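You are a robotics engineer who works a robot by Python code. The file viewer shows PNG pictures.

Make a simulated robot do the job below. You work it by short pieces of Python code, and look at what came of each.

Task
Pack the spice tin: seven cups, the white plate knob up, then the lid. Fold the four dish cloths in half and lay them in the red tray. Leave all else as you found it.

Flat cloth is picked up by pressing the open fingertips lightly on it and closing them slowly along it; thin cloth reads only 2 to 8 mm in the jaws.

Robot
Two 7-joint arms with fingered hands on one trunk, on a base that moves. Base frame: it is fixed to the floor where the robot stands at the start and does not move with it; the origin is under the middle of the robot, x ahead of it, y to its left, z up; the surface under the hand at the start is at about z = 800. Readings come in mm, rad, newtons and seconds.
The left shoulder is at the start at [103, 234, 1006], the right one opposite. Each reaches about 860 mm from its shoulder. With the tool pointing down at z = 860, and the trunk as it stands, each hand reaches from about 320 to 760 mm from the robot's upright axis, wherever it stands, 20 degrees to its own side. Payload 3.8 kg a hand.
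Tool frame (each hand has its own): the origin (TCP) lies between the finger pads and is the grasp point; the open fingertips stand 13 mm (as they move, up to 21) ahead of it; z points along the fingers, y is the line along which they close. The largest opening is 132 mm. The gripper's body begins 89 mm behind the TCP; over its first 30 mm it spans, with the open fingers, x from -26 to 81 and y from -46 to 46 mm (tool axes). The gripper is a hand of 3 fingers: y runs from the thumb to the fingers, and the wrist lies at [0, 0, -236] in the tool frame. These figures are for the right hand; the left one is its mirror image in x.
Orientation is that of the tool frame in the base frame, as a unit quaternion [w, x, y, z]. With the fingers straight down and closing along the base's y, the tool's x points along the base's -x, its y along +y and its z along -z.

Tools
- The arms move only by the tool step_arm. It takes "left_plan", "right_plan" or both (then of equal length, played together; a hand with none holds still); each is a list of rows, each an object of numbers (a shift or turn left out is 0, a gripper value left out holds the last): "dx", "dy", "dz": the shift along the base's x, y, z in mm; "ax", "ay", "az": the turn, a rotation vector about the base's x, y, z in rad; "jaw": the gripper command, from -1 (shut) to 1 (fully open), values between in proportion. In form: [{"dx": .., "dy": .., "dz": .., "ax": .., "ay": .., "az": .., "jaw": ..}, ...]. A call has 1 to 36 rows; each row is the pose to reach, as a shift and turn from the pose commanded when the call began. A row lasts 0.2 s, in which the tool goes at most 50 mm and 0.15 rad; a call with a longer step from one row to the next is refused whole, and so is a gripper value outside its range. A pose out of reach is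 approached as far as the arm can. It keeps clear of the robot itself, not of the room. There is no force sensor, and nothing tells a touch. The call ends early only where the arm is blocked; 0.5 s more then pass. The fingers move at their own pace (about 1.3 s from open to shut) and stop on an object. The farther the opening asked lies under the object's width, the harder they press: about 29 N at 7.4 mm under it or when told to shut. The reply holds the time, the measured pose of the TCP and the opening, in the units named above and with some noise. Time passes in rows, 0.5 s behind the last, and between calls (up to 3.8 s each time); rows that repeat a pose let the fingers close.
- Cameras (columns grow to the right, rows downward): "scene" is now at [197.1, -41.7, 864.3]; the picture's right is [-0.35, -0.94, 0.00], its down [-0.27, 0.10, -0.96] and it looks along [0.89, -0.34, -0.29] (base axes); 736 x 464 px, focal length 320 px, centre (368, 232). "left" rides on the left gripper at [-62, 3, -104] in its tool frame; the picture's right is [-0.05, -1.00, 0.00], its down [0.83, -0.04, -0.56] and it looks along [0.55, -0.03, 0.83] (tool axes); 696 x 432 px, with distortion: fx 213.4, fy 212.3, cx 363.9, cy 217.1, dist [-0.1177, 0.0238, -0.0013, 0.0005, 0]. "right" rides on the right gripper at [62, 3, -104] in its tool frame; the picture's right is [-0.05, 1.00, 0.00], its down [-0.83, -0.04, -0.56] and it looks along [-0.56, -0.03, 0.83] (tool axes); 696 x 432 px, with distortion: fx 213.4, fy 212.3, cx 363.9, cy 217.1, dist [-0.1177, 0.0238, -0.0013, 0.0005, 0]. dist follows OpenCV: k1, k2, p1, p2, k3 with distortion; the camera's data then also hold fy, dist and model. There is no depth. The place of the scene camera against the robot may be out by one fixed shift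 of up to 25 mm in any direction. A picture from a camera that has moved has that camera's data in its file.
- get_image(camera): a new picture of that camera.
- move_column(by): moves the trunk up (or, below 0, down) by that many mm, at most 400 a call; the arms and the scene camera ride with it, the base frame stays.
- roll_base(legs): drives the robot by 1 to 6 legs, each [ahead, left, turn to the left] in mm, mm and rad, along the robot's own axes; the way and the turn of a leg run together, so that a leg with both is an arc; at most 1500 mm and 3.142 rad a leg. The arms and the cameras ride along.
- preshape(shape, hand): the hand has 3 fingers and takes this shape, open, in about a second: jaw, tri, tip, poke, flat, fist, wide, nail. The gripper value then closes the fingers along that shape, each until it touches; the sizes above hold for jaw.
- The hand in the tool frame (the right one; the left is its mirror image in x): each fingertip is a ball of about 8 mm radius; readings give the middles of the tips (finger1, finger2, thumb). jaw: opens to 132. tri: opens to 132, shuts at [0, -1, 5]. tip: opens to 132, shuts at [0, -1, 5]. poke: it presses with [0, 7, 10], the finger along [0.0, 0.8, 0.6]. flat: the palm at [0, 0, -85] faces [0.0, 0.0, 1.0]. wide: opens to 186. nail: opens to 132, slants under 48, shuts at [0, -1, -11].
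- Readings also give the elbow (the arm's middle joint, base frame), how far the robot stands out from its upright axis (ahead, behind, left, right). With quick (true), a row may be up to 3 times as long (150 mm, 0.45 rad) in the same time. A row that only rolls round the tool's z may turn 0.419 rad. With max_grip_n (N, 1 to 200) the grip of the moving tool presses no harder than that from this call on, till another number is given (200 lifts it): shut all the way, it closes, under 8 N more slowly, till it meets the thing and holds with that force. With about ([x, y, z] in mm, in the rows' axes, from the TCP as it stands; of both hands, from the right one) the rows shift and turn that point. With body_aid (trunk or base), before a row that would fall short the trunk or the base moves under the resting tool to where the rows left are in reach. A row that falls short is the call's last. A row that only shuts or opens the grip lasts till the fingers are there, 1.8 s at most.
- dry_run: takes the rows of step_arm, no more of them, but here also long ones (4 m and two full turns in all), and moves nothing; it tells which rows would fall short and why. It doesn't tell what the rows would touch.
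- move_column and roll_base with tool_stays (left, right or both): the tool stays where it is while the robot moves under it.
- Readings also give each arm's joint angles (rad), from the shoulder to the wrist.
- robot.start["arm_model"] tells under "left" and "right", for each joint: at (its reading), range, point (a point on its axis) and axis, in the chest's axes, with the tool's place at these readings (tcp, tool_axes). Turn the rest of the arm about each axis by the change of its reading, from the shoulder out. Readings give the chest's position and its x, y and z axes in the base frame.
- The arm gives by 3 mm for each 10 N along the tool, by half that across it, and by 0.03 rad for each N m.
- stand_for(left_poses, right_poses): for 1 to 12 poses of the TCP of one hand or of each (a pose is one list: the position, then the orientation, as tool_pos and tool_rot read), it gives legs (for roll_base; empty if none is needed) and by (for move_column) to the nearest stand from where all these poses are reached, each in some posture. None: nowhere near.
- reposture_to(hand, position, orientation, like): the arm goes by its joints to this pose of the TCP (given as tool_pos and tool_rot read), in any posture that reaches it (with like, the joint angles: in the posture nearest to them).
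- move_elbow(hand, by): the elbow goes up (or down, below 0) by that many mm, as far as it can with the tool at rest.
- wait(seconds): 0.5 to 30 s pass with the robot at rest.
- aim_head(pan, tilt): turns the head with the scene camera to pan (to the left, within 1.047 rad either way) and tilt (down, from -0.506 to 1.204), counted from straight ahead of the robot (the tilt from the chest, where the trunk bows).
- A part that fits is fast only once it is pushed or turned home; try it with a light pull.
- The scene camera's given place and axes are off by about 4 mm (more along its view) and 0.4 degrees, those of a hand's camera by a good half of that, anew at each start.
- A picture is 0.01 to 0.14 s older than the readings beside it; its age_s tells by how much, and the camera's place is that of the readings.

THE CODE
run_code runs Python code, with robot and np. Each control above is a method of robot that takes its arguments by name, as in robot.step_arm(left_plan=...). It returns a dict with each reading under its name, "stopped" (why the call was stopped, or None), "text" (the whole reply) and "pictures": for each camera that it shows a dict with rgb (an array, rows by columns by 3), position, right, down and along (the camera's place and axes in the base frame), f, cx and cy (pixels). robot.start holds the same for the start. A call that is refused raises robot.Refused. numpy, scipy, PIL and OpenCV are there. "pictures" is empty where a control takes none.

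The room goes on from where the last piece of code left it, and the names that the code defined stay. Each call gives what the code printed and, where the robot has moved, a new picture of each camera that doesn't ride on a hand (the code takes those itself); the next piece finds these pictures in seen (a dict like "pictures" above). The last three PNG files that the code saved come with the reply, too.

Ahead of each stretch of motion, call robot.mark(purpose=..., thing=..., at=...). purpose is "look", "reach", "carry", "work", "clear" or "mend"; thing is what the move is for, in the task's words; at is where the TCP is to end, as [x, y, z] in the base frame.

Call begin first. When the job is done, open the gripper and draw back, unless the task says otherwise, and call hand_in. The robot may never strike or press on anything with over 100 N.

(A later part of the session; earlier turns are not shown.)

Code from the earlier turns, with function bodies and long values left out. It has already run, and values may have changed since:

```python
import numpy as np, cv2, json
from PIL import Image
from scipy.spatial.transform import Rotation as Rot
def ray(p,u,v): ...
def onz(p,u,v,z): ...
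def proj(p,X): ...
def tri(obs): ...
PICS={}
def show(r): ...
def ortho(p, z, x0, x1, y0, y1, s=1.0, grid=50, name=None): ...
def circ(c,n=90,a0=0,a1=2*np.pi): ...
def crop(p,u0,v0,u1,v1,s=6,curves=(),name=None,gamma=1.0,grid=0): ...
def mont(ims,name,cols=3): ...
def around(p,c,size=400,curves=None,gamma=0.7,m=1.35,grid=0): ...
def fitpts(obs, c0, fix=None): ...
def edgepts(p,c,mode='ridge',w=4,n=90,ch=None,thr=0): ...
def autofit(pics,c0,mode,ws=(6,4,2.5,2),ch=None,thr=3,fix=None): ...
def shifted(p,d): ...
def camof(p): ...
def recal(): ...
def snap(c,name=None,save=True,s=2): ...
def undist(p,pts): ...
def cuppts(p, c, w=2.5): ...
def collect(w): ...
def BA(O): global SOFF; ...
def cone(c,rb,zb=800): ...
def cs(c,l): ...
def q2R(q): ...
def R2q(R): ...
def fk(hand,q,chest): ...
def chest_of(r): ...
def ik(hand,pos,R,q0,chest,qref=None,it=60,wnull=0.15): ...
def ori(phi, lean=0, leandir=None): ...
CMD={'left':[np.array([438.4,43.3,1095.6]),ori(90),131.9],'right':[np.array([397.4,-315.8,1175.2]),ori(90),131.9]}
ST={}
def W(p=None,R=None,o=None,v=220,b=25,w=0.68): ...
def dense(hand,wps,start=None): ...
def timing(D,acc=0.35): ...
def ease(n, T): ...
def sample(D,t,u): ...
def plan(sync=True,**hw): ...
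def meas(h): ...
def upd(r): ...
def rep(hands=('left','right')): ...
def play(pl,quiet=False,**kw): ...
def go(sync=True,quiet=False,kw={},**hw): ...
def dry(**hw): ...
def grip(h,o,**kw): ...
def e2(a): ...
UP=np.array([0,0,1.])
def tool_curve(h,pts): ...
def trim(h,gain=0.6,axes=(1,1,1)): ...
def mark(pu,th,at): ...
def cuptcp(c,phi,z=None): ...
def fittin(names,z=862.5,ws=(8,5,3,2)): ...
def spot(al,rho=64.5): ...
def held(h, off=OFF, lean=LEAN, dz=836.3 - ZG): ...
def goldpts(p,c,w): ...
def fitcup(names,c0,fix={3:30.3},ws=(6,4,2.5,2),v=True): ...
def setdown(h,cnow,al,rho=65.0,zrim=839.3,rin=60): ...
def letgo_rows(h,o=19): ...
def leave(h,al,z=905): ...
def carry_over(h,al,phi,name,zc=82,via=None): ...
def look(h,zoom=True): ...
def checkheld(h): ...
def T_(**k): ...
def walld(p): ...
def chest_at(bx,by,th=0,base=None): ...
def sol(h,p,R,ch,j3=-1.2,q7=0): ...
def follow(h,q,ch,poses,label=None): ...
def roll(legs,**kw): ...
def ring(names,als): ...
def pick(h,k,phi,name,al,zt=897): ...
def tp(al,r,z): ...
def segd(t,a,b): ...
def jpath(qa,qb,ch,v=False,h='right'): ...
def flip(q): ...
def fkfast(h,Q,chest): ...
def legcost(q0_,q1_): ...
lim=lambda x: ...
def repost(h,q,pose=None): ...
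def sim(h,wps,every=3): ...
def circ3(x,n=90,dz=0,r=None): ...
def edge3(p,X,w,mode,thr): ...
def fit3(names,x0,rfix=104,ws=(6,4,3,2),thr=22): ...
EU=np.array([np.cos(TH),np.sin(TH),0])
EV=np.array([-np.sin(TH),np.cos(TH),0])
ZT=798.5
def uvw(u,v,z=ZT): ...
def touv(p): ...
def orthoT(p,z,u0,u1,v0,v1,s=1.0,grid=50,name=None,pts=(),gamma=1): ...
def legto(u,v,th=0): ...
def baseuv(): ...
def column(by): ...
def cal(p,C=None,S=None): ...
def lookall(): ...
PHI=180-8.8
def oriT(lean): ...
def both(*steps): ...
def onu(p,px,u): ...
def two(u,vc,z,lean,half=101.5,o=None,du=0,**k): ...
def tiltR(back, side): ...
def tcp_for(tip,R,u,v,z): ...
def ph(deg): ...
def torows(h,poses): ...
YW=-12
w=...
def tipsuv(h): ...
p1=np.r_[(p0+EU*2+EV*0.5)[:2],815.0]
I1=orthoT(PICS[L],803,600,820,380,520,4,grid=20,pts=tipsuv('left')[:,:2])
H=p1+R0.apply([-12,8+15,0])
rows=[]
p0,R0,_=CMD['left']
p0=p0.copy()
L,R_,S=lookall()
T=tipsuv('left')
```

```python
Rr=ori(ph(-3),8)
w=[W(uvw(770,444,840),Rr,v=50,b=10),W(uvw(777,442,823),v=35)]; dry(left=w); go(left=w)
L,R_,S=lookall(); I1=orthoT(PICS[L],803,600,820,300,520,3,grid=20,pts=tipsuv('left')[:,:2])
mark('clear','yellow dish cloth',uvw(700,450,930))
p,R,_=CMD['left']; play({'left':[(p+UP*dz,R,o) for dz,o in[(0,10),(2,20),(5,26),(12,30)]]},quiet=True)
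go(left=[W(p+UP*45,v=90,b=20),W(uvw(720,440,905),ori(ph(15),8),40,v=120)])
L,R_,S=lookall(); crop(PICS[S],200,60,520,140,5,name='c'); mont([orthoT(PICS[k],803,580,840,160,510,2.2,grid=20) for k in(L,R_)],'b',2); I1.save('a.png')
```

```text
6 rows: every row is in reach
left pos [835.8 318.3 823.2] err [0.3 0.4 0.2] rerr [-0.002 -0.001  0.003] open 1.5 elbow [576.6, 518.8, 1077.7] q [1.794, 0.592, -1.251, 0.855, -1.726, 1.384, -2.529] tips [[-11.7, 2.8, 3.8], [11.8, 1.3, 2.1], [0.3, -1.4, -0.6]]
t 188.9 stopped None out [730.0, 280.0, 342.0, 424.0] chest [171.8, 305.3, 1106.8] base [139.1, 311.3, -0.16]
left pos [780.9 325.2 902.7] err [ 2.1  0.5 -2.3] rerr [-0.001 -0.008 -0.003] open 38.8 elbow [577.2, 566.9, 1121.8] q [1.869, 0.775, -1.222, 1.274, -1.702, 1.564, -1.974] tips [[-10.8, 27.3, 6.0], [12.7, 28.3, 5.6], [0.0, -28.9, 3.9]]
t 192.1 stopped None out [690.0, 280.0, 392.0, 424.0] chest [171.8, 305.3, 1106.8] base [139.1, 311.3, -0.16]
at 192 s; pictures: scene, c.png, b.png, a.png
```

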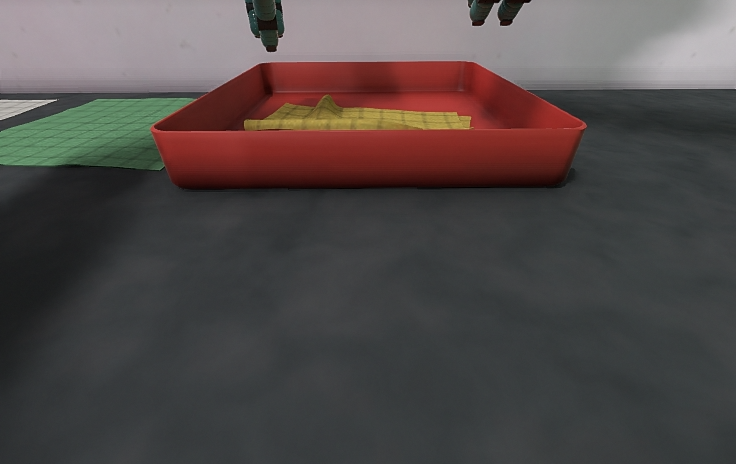

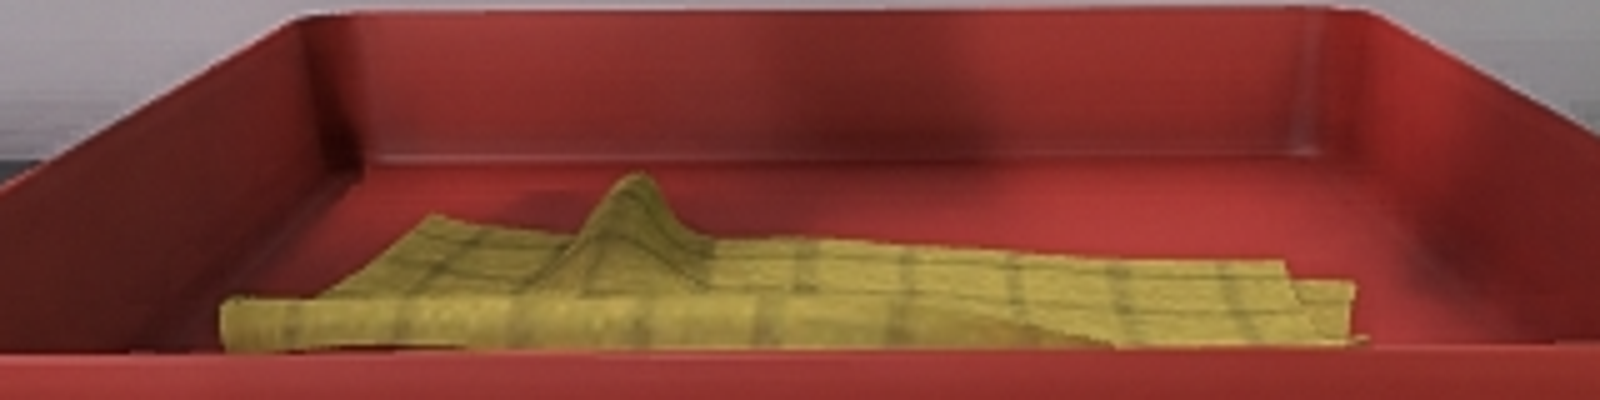

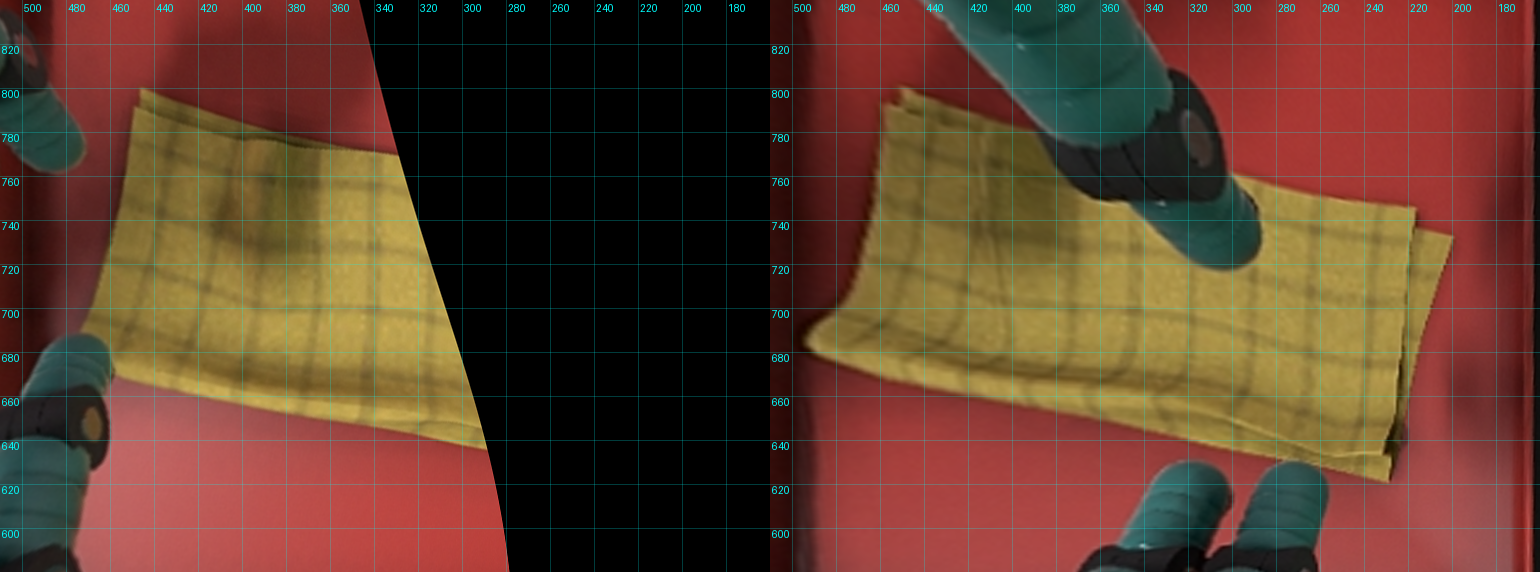

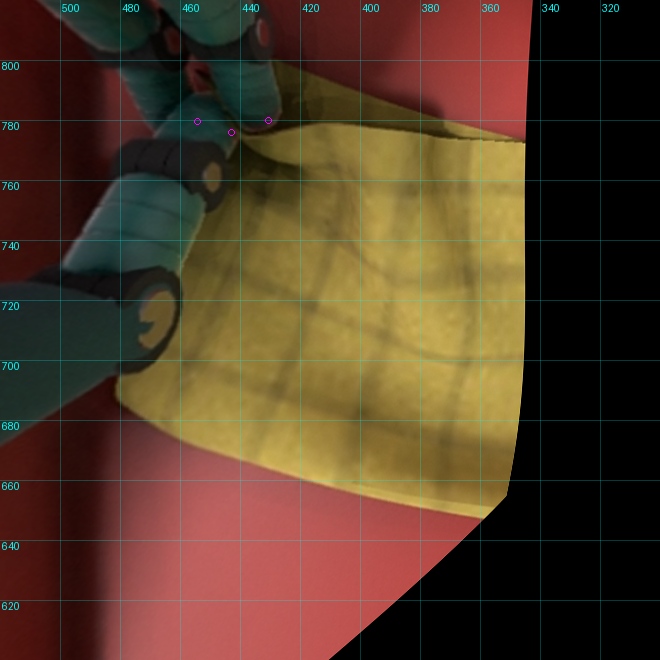

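```python
mark('reach','green dish cloth',uvw(724,645,815))
roll([legto(92,645)]); print(baseuv())
GL=uvw(728,748,845); GR=uvw(720,541,845)
wl=[W(uvw(722,752,890),ori(ph(100)),36,b=0,w=.72),W(GL+UP*15,ori(PHI),b=10,w=.72),W(GL,v=100)]
wr=[W(GR+UP*50,ori(PHI),36,b=15),W(GR,v=100)]
dry(left=wl,right=wr); go(left=wl,right=wr,sync=False)
L,R_,S=lookall(); TL,TR=tipsuv('left'),tipsuv('right'); print(TL.round(1),TR.round(1))
mont([orthoT(PICS[k],ZT+1,560,890,480,820,2.2,grid=20,pts=np.r_[TL,TR][:,:2]) for k in(L,R_)],'a',2)
```

```text
left pos [831.1 646.5 903.6] err [ 0.   0.  -0.7] rerr [-0.003 -0.007 -0.   ] open 38.8 elbow [625.1, 885.1, 1122.0] q [1.869, 0.775, -1.222, 1.271, -1.7, 1.564, -1.977] tips [[-10.8, 27.3, 6.0], [12.7, 28.3, 5.6], [0.0, -28.9, 3.9]]
right pos [728.9 448.9 931.3] err [0.  0.  0.6] rerr [-0.001 -0.004  0.   ] open 38.7 elbow [507.8, 216.3, 1119.1] q [1.815, 0.871, -1.098, 1.655, 1.426, -1.648, -1.981] tips [[12.1, 28.3, 5.9], [-10.9, 28.0, 6.1], [-0.1, -29.2, 4.3]]
t 195.3 stopped None out [691.0, 280.0, 393.0, 422.0] chest [222.2, 622.3, 1106.3] base [190.9, 625.8, -0.154]
[ 92.9 647.6  -0. ]
22 rows: every row is in reach
left pos [834.1 625.9 843.9] err [ 0.2 -1.9 -1.1] rerr [-0.002  0.009  0.004] open 36.4 elbow [627.6, 838.2, 1083.1] q [1.794, 0.6, -1.171, 0.96, -1.689, 1.583, 0.737] tips [[-12.6, 27.3, 5.4], [11.9, 27.7, 5.7], [-0.1, -27.3, 3.6]]
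right pos [792.6 423.4 846.7] err [-1.7 -1.1  1.7] rerr [ 0.004 -0.002  0.001] open 35.3 elbow [534.1, 269.6, 1082.5] q [1.761, 0.654, -1.143, 1.073, 1.433, -1.59, -2.363] tips [[12.0, 26.4, 5.3], [-11.9, 26.1, 6.5], [-0.1, -26.7, 3.8]]
t 200.1 stopped None out [703.0, 280.0, 348.0, 369.0] chest [222.5, 621.5, 1106.5] base [190.8, 625.3, -0.154]
[[701.1 758.6 838.7]
 [700.8 734.1 838.5]
 [755.8 746.3 840.1]] [[692.1 527.7 841.3]
 [692.4 551.6 840.2]
 [745.2 539.8 842.9]]
at 200 s; pictures: scene, a.png
```

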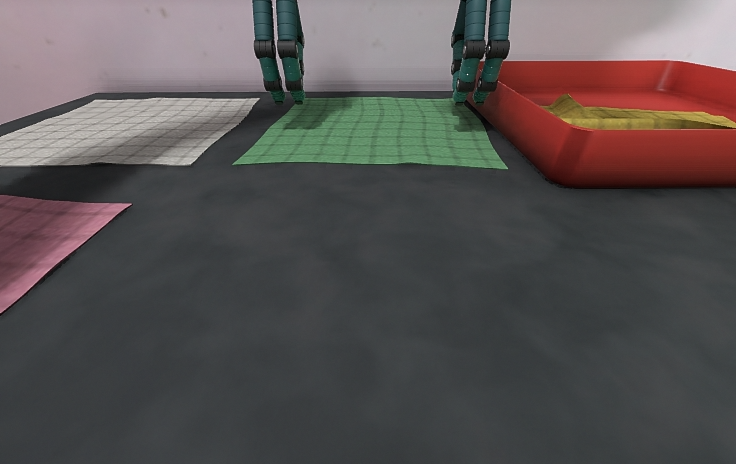

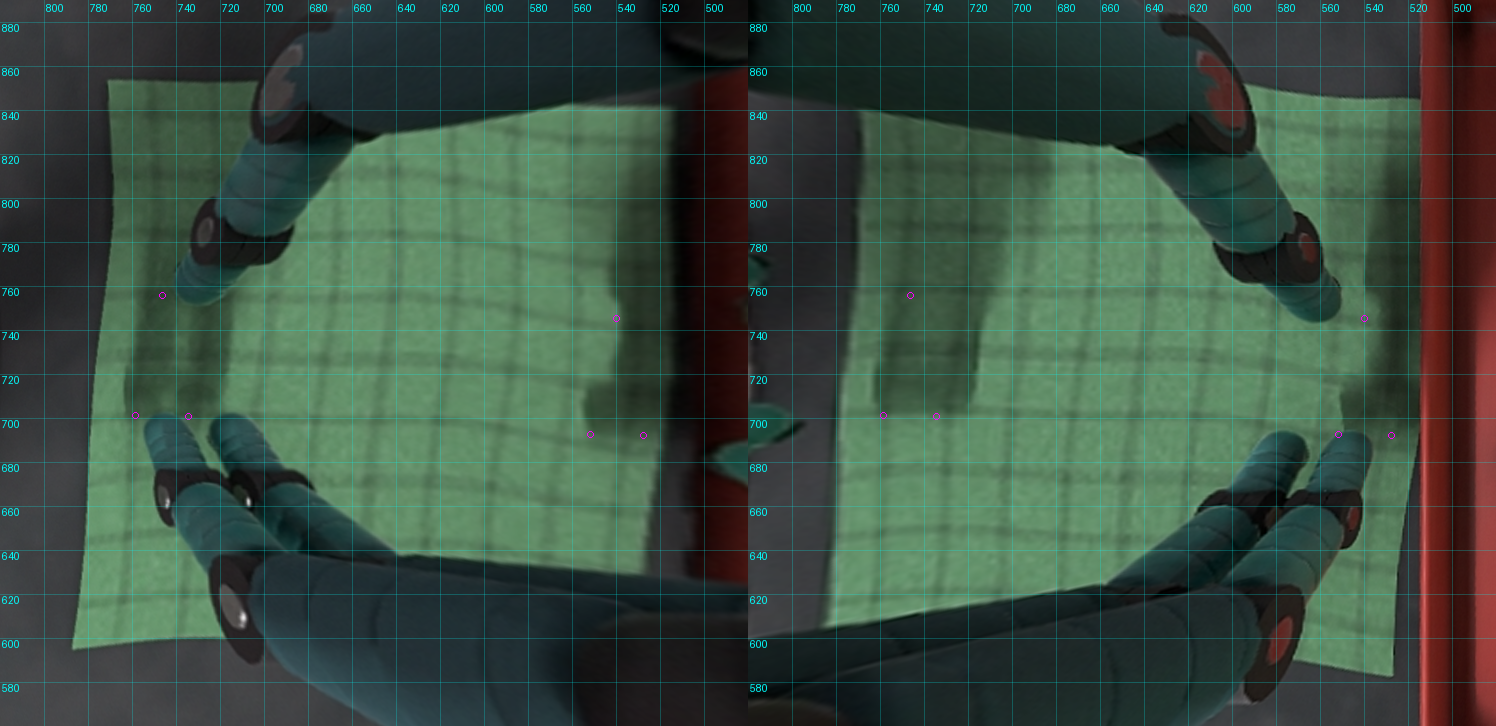

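```python
import inspect
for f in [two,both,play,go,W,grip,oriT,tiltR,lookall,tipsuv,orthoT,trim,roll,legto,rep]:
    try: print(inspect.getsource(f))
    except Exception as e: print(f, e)
rep()
L,R,S=lookall()
print(L,R,S)
print(tipsuv('left'),tipsuv('right'))
mont([PICS[L]['rgb'],PICS[R]['rgb'],PICS[S]['rgb']],'m.png',2)
```

```text
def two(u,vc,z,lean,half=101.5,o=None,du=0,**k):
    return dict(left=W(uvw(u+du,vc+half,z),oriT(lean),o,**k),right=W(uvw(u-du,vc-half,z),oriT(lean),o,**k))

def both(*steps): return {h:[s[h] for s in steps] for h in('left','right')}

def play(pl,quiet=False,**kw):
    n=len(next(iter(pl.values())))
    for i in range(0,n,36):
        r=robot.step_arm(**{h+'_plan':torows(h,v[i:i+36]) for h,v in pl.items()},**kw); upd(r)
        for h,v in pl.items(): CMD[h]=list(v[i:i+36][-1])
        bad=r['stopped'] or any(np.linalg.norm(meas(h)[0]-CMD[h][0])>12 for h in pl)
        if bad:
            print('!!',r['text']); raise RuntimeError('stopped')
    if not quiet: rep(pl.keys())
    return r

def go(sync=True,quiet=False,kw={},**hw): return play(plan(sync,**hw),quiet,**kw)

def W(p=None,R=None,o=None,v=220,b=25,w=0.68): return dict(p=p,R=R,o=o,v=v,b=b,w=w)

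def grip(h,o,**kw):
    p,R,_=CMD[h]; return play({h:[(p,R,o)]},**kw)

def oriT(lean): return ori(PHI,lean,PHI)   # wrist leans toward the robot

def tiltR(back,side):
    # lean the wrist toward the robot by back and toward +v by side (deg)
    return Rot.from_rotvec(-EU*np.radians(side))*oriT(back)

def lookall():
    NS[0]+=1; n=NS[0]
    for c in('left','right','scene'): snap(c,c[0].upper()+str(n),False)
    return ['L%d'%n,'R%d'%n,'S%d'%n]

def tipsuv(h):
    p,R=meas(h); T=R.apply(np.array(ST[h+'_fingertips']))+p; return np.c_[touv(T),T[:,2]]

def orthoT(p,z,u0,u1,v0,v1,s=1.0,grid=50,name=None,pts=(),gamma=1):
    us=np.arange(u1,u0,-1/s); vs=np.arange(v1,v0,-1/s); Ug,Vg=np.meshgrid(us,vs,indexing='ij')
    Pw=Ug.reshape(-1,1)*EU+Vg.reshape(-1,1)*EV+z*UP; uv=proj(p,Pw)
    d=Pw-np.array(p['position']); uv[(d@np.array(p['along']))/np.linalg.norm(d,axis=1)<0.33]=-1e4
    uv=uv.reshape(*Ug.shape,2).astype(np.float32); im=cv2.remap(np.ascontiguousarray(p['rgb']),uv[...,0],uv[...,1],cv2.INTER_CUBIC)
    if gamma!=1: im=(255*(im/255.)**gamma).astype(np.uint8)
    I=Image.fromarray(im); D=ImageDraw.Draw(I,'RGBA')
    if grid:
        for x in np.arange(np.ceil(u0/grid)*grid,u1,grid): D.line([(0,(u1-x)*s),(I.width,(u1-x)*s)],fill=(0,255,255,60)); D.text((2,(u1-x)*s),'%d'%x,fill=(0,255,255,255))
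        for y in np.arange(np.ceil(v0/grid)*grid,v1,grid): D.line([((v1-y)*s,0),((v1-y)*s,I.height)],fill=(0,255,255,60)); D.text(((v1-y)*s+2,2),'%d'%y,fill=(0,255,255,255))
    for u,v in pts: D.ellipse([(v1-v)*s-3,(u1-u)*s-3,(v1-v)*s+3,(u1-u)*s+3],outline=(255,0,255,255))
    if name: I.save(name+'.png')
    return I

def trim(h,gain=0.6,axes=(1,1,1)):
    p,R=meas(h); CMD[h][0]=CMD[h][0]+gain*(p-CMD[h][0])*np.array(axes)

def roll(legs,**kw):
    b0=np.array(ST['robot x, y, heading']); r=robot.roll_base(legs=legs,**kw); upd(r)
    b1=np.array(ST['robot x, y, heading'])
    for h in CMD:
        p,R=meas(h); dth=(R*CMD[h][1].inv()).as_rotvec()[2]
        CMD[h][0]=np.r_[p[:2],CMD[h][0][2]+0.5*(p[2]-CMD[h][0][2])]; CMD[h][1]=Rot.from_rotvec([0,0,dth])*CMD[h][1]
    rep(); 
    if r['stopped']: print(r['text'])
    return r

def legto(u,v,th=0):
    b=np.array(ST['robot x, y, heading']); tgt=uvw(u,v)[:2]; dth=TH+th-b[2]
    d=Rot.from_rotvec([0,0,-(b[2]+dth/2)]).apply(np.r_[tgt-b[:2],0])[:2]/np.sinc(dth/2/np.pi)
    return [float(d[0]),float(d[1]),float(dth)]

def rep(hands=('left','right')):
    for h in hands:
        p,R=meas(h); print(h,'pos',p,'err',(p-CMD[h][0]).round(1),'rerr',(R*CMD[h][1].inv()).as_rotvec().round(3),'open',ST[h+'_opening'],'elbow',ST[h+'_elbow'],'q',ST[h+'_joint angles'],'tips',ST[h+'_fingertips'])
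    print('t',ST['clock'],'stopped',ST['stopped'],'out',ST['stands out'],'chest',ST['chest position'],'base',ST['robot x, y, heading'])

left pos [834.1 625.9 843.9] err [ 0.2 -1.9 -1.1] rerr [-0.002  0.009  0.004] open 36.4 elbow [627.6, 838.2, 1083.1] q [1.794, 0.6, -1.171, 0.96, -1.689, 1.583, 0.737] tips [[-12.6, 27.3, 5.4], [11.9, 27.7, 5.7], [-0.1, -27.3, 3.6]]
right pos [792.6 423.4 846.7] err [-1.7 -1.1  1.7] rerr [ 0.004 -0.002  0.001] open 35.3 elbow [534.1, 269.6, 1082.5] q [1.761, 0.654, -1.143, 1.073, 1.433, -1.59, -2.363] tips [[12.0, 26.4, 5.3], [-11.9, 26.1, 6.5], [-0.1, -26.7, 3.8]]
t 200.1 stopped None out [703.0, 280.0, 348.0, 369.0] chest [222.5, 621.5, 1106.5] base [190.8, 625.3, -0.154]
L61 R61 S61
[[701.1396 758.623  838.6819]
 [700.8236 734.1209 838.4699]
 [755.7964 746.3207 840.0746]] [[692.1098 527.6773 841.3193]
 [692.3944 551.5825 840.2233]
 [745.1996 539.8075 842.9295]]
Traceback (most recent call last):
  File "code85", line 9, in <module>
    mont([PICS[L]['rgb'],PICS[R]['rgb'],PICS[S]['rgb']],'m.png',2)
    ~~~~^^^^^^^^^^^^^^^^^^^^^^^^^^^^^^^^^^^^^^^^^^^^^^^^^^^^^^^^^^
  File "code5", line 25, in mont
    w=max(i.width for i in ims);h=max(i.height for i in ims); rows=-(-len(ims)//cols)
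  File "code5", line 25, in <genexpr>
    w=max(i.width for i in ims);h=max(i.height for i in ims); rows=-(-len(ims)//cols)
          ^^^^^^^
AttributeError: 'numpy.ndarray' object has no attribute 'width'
at 200 s; pictures: none, as the robot has not moved
```

```python
mont([Image.fromarray(PICS[k]['rgb']) for k in (L,R,S)],'m.png',2)
a=orthoT(PICS[L],ZT+2,540,903,480,840,2,50); b=orthoT(PICS[R],ZT+2,540,903,480,840,2,50); 
mont([a,b],'o.png',2)
orthoT(PICS[S],ZT+2,230,903,100,1150,1.2,50,'os')
```

```text
at 200 s; pictures: m.png.png, o.png.png, os.png
```

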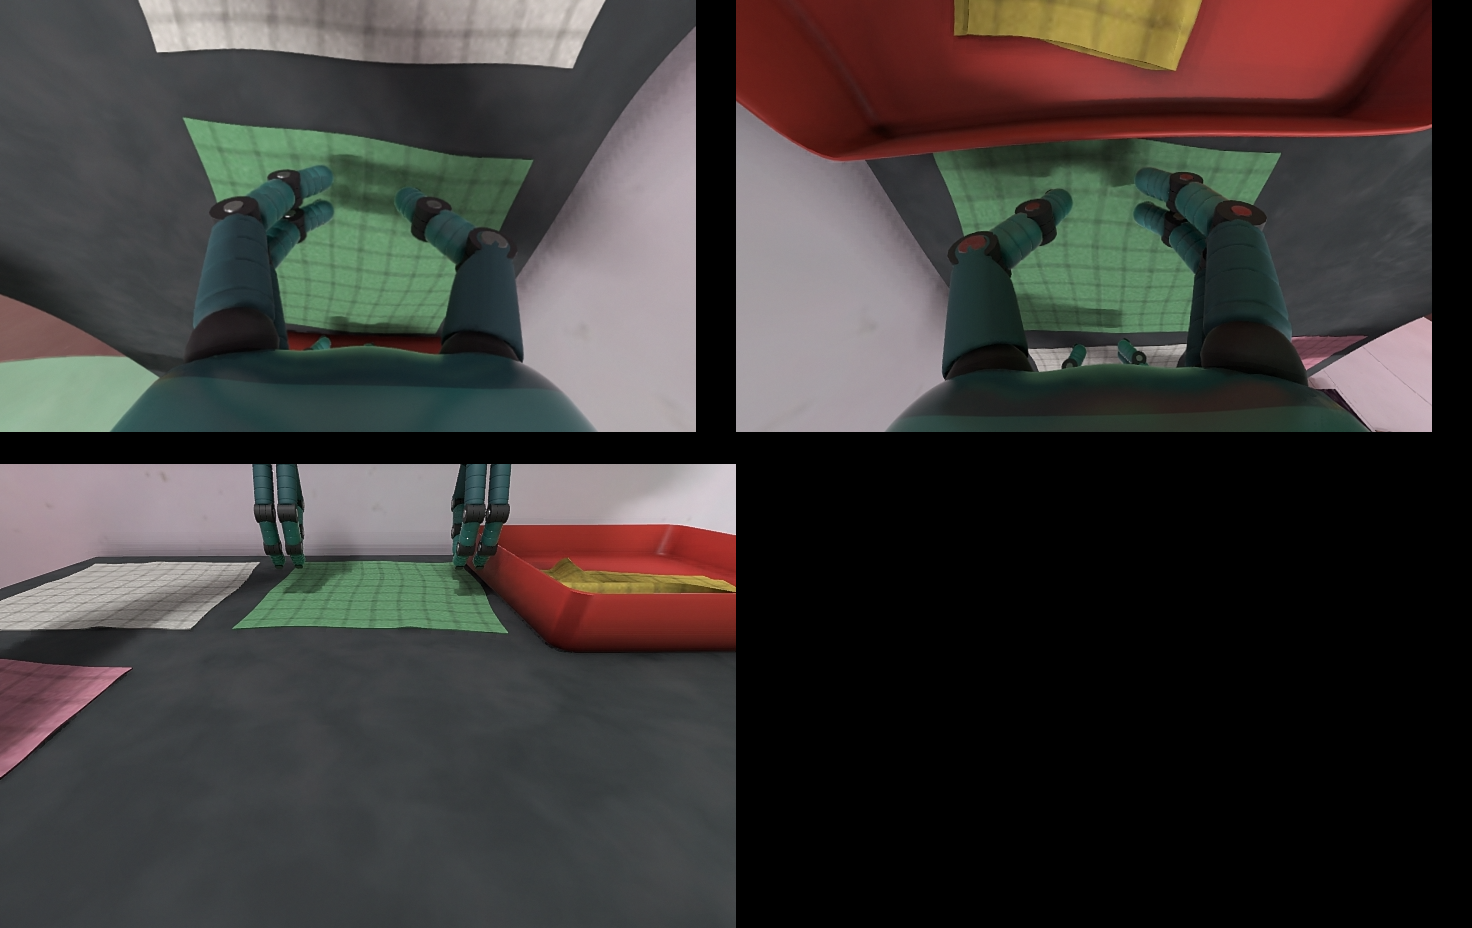

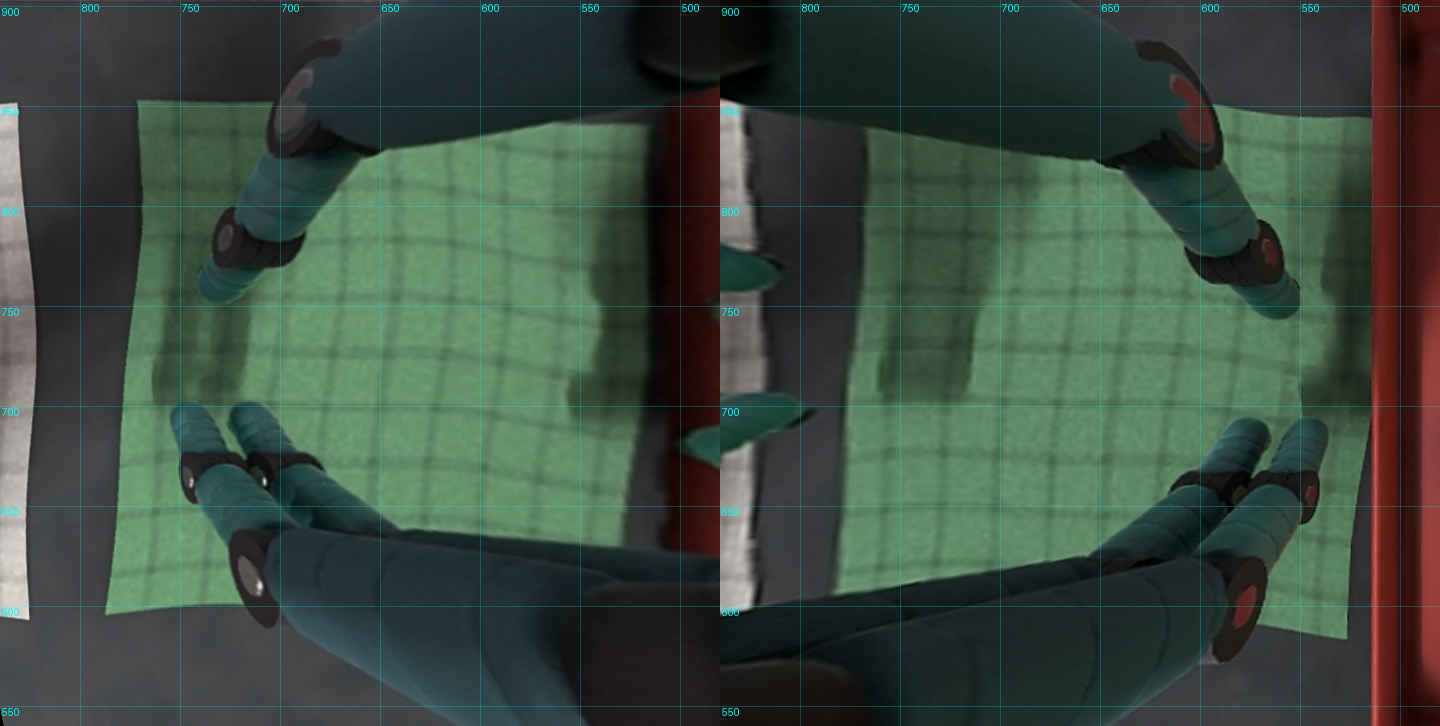

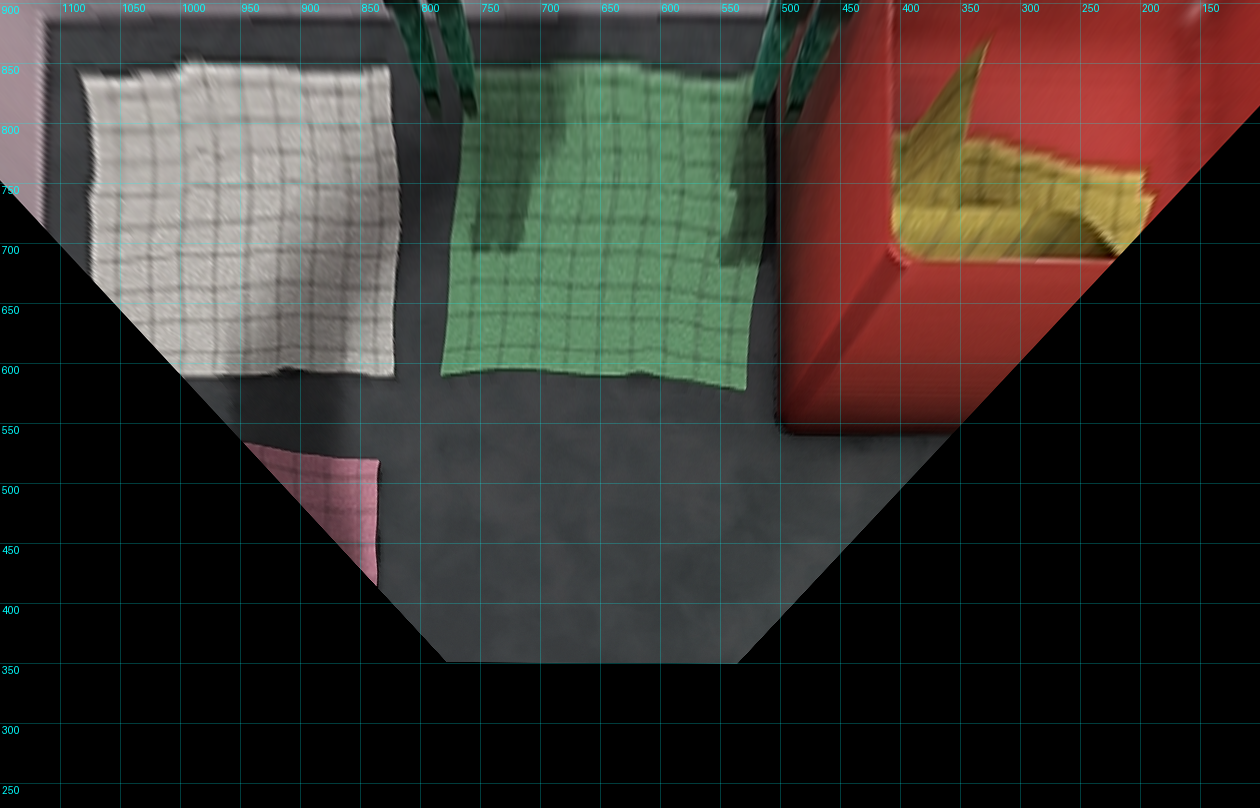

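```python
mark('reach','green dish cloth',uvw(720,645,812))
Rl=Rot.from_rotvec([0.001,-0.005,-0.002])*ori(PHI); Rr=Rot.from_rotvec([-0.002,0.001,0])*ori(PHI)
go(left=[W(uvw(725.5,749,820),Rl,v=100,b=3),W(uvw(725.5,749,811.6),Rl,v=30)],right=[W(uvw(716.5,542,819),Rr,v=100,b=3),W(uvw(716.5,542,810.6),Rr,v=30)])
print(tipsuv('left'),tipsuv('right'))
L,R,S=lookall()
a=orthoT(PICS[L],ZT+2,540,903,480,840,2,50); b=orthoT(PICS[R],ZT+2,540,903,480,840,2,50); 
mont([a,b],'o',2)
mont([Image.fromarray(PICS[k]['rgb']) for k in (L,R)],'m',2)
```

```text
left pos [830.9 627.4 814.7] err [-0.6 -1.8  3.1] rerr [0.003 0.003 0.003] open 36.3 elbow [621.3, 840.8, 1068.4] q [1.749, 0.59, -1.192, 0.977, -1.717, 1.531, 0.752] tips [[-11.7, 26.3, 5.2], [12.0, 25.3, 5.1], [-0.1, -27.3, 3.6]]
right pos [789.5 422.6 815.5] err [-1.5 -3.4  4.9] rerr [ 0.005 -0.001  0.001] open 35.4 elbow [530.9, 275.8, 1061.9] q [1.712, 0.639, -1.152, 1.066, 1.405, -1.546, -2.367] tips [[12.0, 26.4, 5.3], [-11.6, 26.3, 5.4], [-0.1, -26.7, 3.8]]
t 201.2 stopped None out [699.0, 280.0, 349.0, 369.0] chest [221.5, 620.6, 1106.9] base [190.8, 625.3, -0.154]
[[698.8331 758.8346 809.5222]
 [699.8496 735.1351 809.5205]
 [752.4395 747.265  811.1301]] [[689.1617 526.4042 810.1719]
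 [689.2453 550.0045 810.1384]
 [742.2536 538.5369 811.6945]]
at 201 s; pictures: scene, o.png, m.png
```

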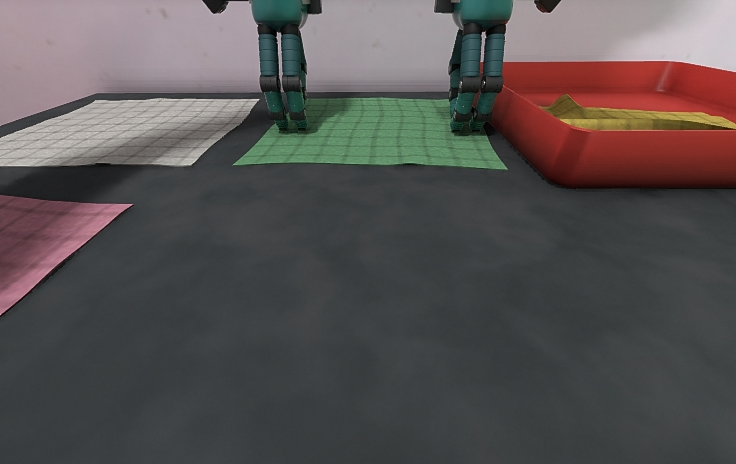

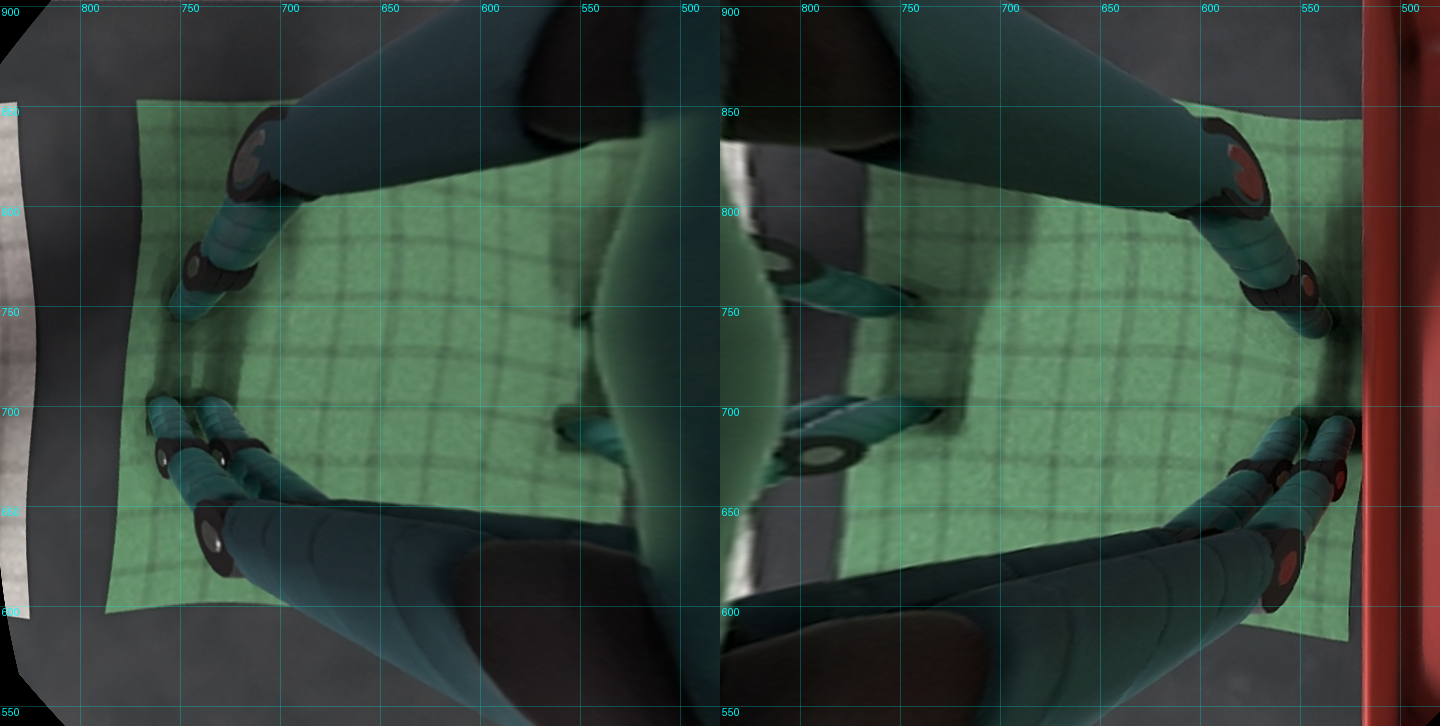

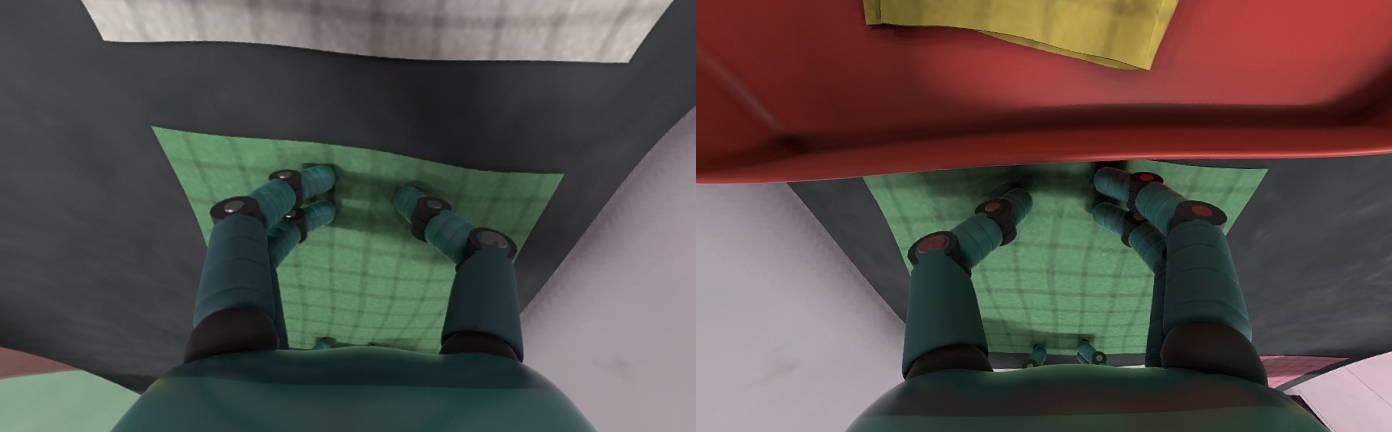

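```python
mark('work','green dish cloth: pinch its midline',uvw(720,645,812))
Lb,Rb=L,R
def closerows(os,dz=None):
    dz=dz if dz is not None else [0]*len(os)
    return {h:[(CMD[h][0]+UP*z,CMD[h][1],o) for o,z in zip(os,dz)] for h in('left','right')}
play(closerows([31,26,21]))
L,R,S=lookall()
a=orthoT(PICS[L],ZT+2,540,903,480,840,2,50); b=orthoT(PICS[R],ZT+2,540,903,480,840,2,50); 
mont([a,b],'o',2)
mont([Image.fromarray(PICS[k]['rgb']) for k in (L,R)],'m',2)
```

```text
left pos [832.  627.4 815.1] err [ 0.5 -1.8  3.5] rerr [0.003 0.    0.003] open 20.5 elbow [626.2, 841.1, 1066.3] q [1.751, 0.592, -1.19, 0.977, -1.719, 1.529, 0.75] tips [[-12.2, 16.5, 5.6], [12.4, 17.0, 5.2], [0.1, -18.6, 4.6]]
right pos [789.6 422.8 814.5] err [-1.4 -3.2  3.9] rerr [ 0.006 -0.003  0.001] open 19.1 elbow [531.7, 269.9, 1061.3] q [1.712, 0.641, -1.154, 1.07, 1.403, -1.543, -2.365] tips [[12.0, 14.5, 4.1], [-11.8, 15.4, 3.8], [-0.2, -16.2, 3.1]]
t 203.7 stopped None out [696.0, 280.0, 349.0, 369.0] chest [222.9, 621.1, 1105.7] base [190.8, 625.3, -0.154]
at 204 s; pictures: scene, o.png, m.png
```

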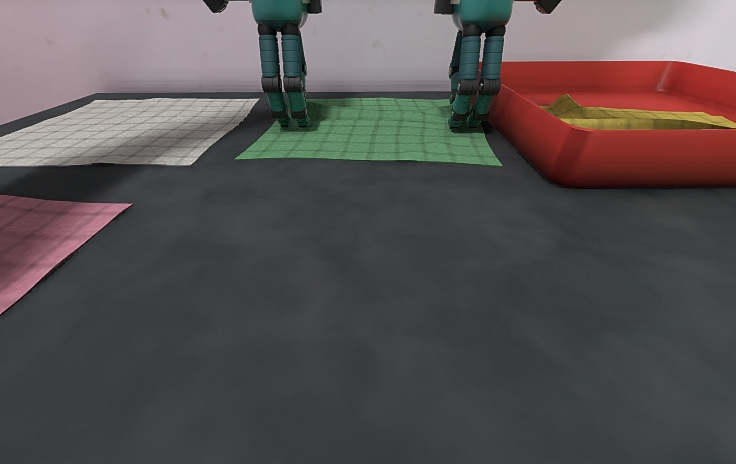

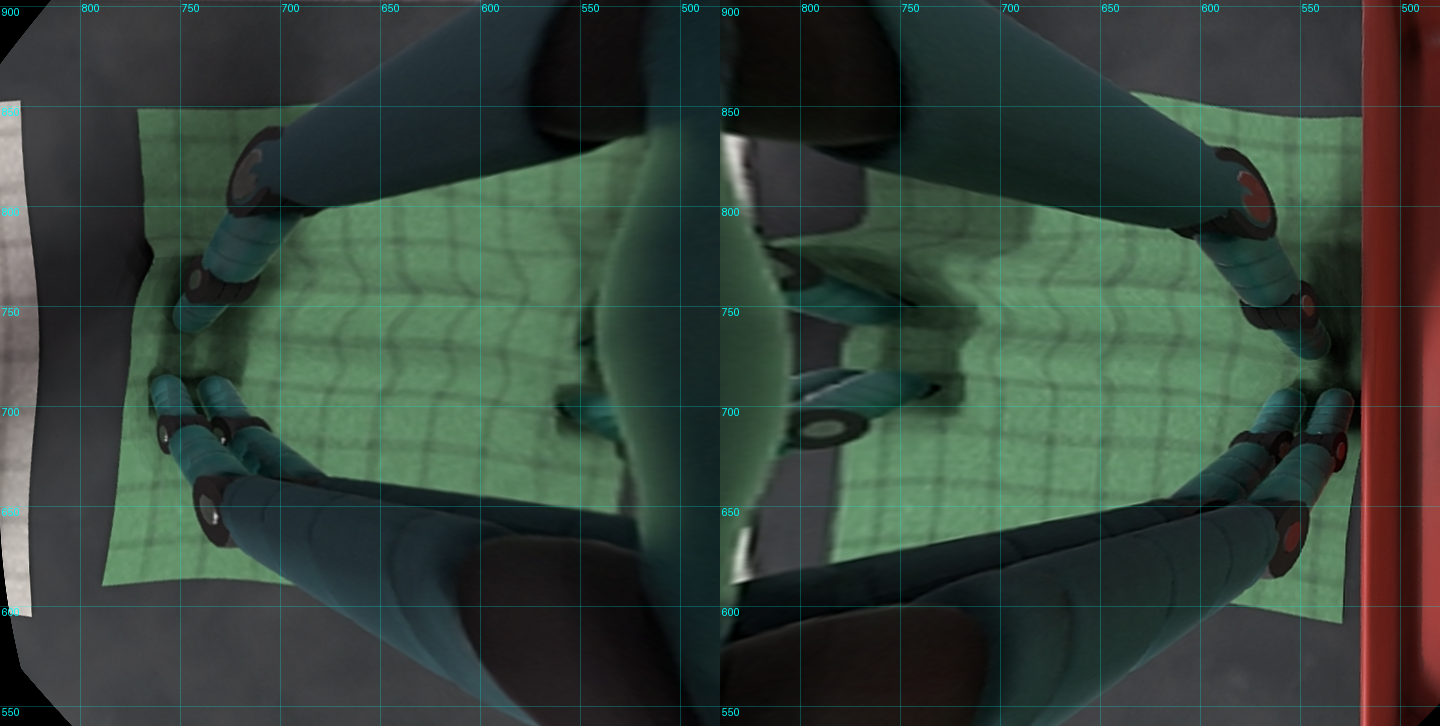

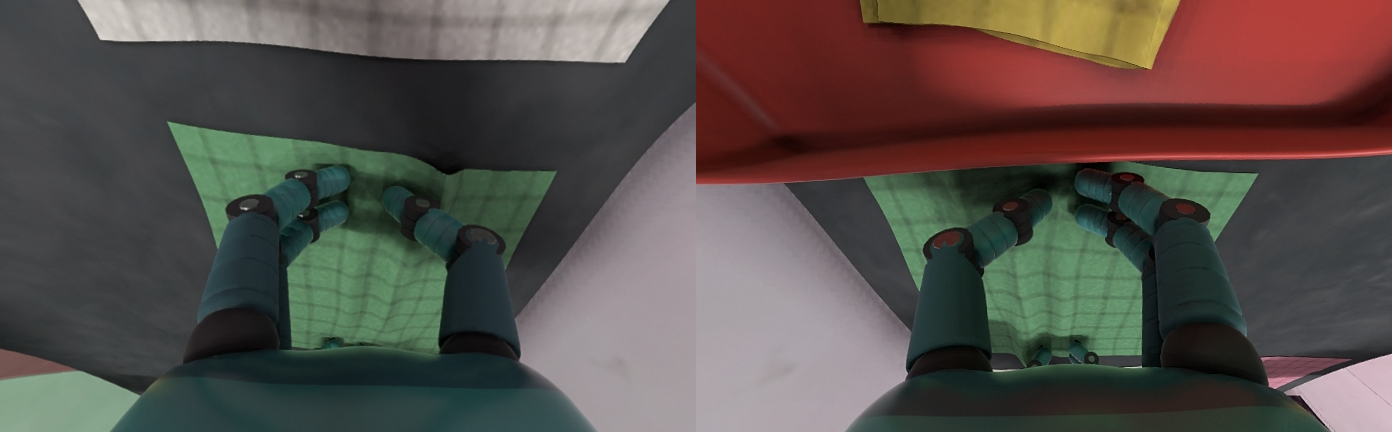

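```python
for k in list(PICS.keys())[-75:]:
    p=PICS[k]
    if k[0] in 'LR':
        print(k,touv(np.array(p['position'])).round(1),round(p['position'][2],1),'right.z',round(p['right'][2],4),[kk for kk in p.keys() if kk not in('rgb','position','right','down','along','f','cx','cy','fy','dist','model','age_s')])
a=crop(PICS[L],280,130,520,260,4); b=crop(PICS[R],240,130,480,260,4); a0=crop(PICS[Lb],280,130,520,260,4); b0=crop(PICS[Rb],240,130,480,260,4)
mont([a0,b0,a,b],'c',2)
```

```text
R38 [356.5 -85. ] 998.3 right.z 0.0311 ['cam']
R39 [354.7 -84.2] 984.8 right.z 0.0239 ['cam']
R40 [355.3 -85. ] 985.6 right.z 0.0214 ['cam']
R41 [411.4 197.5] 1062.8 right.z 0.0017 ['cam']
L42 [484.1 800. ] 1075.2 right.z -0.0046 ['cam']
R42 [411.7 196.8] 1062.1 right.z 0.0016 ['cam']
L43 [399.1 829.8] 949.9 right.z -0.0194 ['cam']
R43 [402.9 500. ] 949.4 right.z 0.0121 ['cam']
L44 [394.1 830.5] 920.8 right.z -0.0133 ['cam']
R44 [400.8 503. ] 917.1 right.z 0.0141 ['cam']
L45 [394.6 829.6] 917.2 right.z -0.0158 ['cam']
R45 [400.1 502.6] 915.9 right.z 0.0111 ['cam']
L46 [395.8 830.5] 977.2 right.z -0.0158 ['cam']
R46 [400.4 502.7] 976.2 right.z 0.0117 ['cam']
L47 [477.3 829.3] 1110.8 right.z 0.4642 ['cam']
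R47 [479.  503.3] 1111.2 right.z -0.4682 ['cam']
L48 [741.7 497.3] 1042.5 right.z 0.4643 ['cam']
R48 [744.5 169.9] 1042.9 right.z -0.4707 ['cam']
L49 [609.1 499.8] 924.5 right.z 0.2531 ['cam']
R49 [611.6 169.5] 923.2 right.z -0.2619 ['cam']
L50 [629.6 497.7] 1033.3 right.z 0.1653 ['cam']
R50 [628.  169.2] 1033.2 right.z -0.1745 ['cam']
L51 [708.  532.7] 919.2 right.z 0.2176 ['cam']
R51 [627.6 168.2] 1032.1 right.z -0.175 ['cam']
L52 [711.  537.8] 908.4 right.z 0.2183 ['cam']
R52 [627.4 168.2] 1032.1 right.z -0.1751 ['cam']
L53 [727.4 536.8] 907.9 right.z 0.2174 ['cam']
R53 [627.4 168.3] 1032.1 right.z -0.1751 ['cam']
L54 [742.7 395.9] 939.6 right.z -0.0055 ['cam']
R54 [627.6 168.3] 1032.1 right.z -0.175 ['cam']
L55 [744.2 394.1] 925.1 right.z -0.0056 ['cam']
R55 [627.5 168.9] 1032.6 right.z -0.1737 ['cam']
L56 [767.2 392.8] 922.6 right.z -0.0066 ['cam']
R56 [627.8 169.2] 1032.5 right.z -0.1733 ['cam']
L57 [759.9 389.4] 957.1 right.z -0.0049 ['cam']
R57 [628.3 170.5] 1032.0 right.z -0.1743 ['cam']
L58 [764.2 380.3] 927.5 right.z -0.1404 ['cam']
R58 [628.3 170.5] 1032.0 right.z -0.1743 ['cam']
L59 [726.2 377.5] 1008.9 right.z -0.1493 ['cam']
R59 [628.2 170.3] 1031.9 right.z -0.1742 ['cam']
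L60 [724.1 810.9] 949.9 right.z -0.0105 ['cam']
R60 [716.8 478.8] 948.5 right.z -0.0017 ['cam']
L61 [724.1 810.9] 949.9 right.z -0.0105 ['cam']
R61 [716.8 478.8] 948.5 right.z -0.0017 ['cam']
L62 [719.7 809.9] 921.0 right.z 0.0017 ['cam']
R62 [712.8 477.5] 918.2 right.z -0.0001 ['cam']
L63 [721.2 808.4] 920.9 right.z 0.0047 ['cam']
R63 [714.5 477.8] 917.5 right.z -0.0025 ['cam']
at 204 s; pictures: c.png
```

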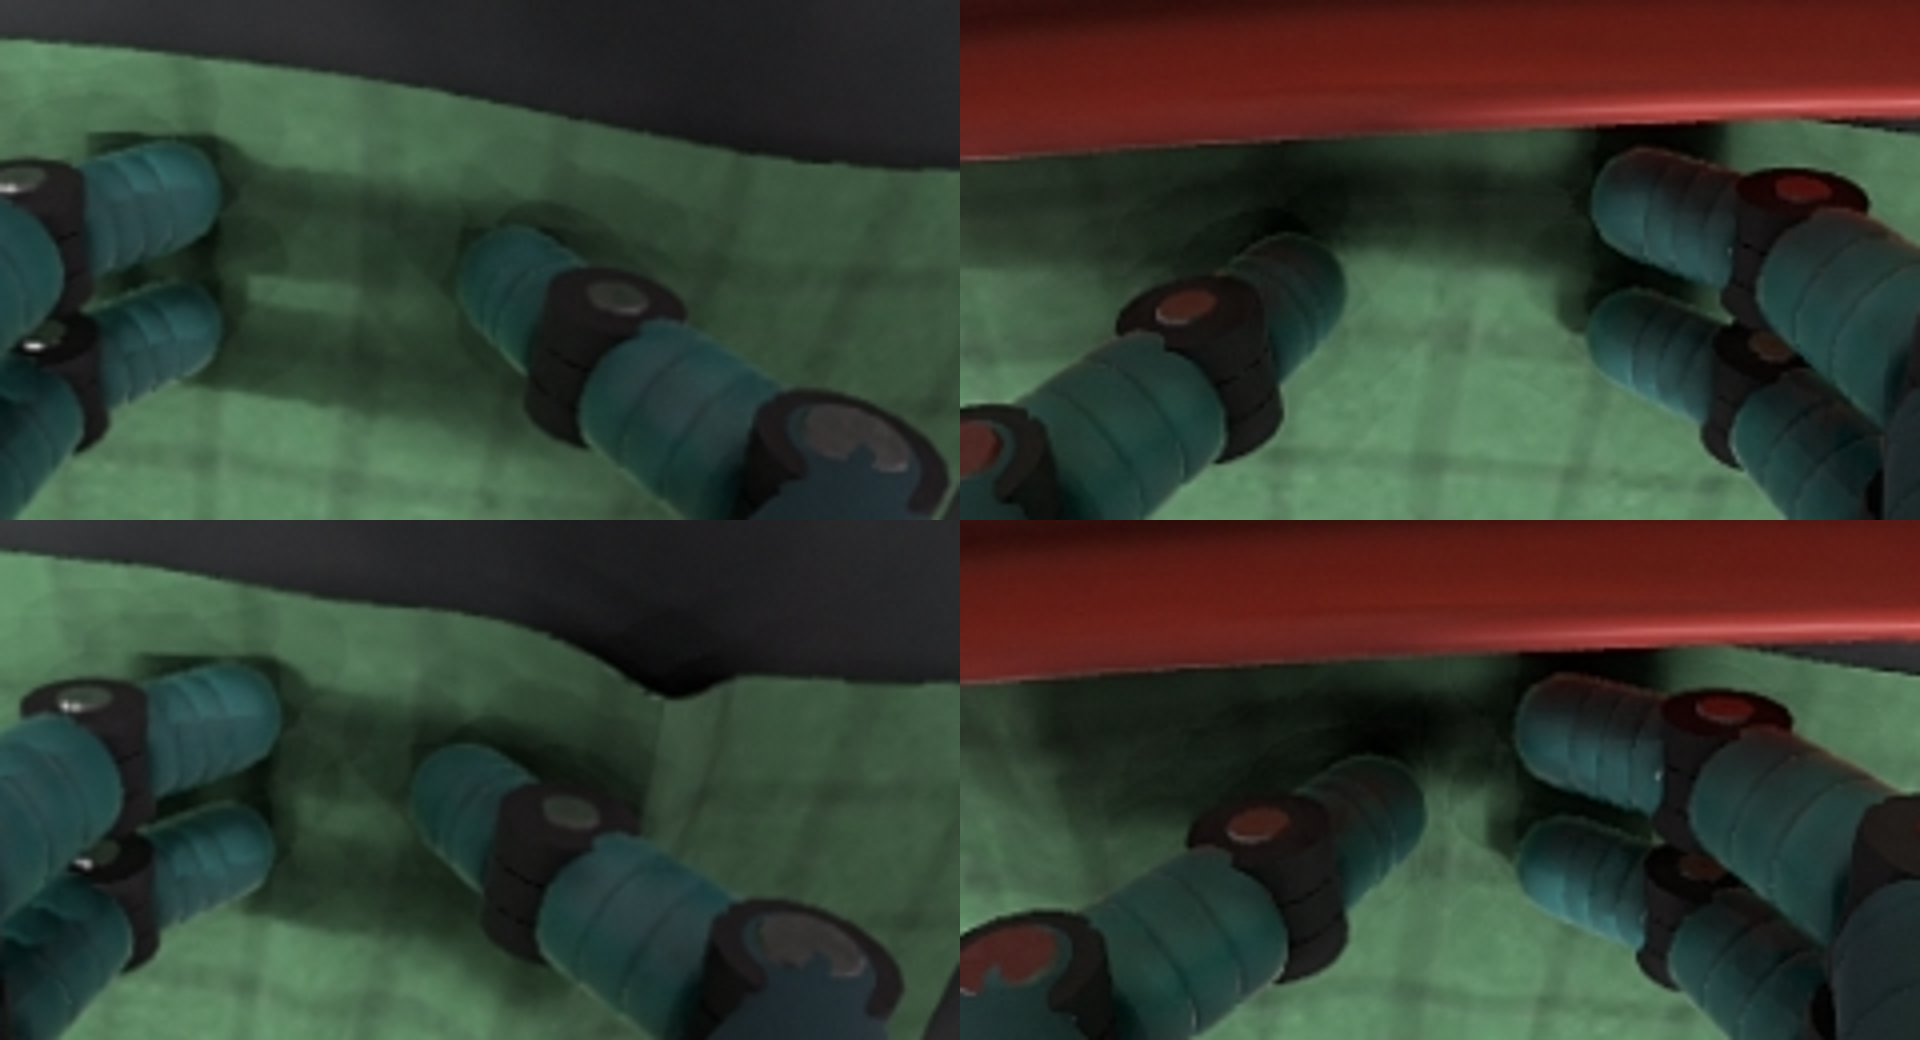

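```python
ims=[orthoT(PICS[k],ZT+2,240,560,500,830,1.7,50) for k in('L44','L45','L46','R44','R45','R46')]
mont(ims,'o',3)
ims=[crop(PICS[k],260,130,480,260,3) for k in('L44','L45','L46','R44','R45','R46')]
mont(ims,'c',3)
```

```text
at 204 s; pictures: o.png, c.png
```

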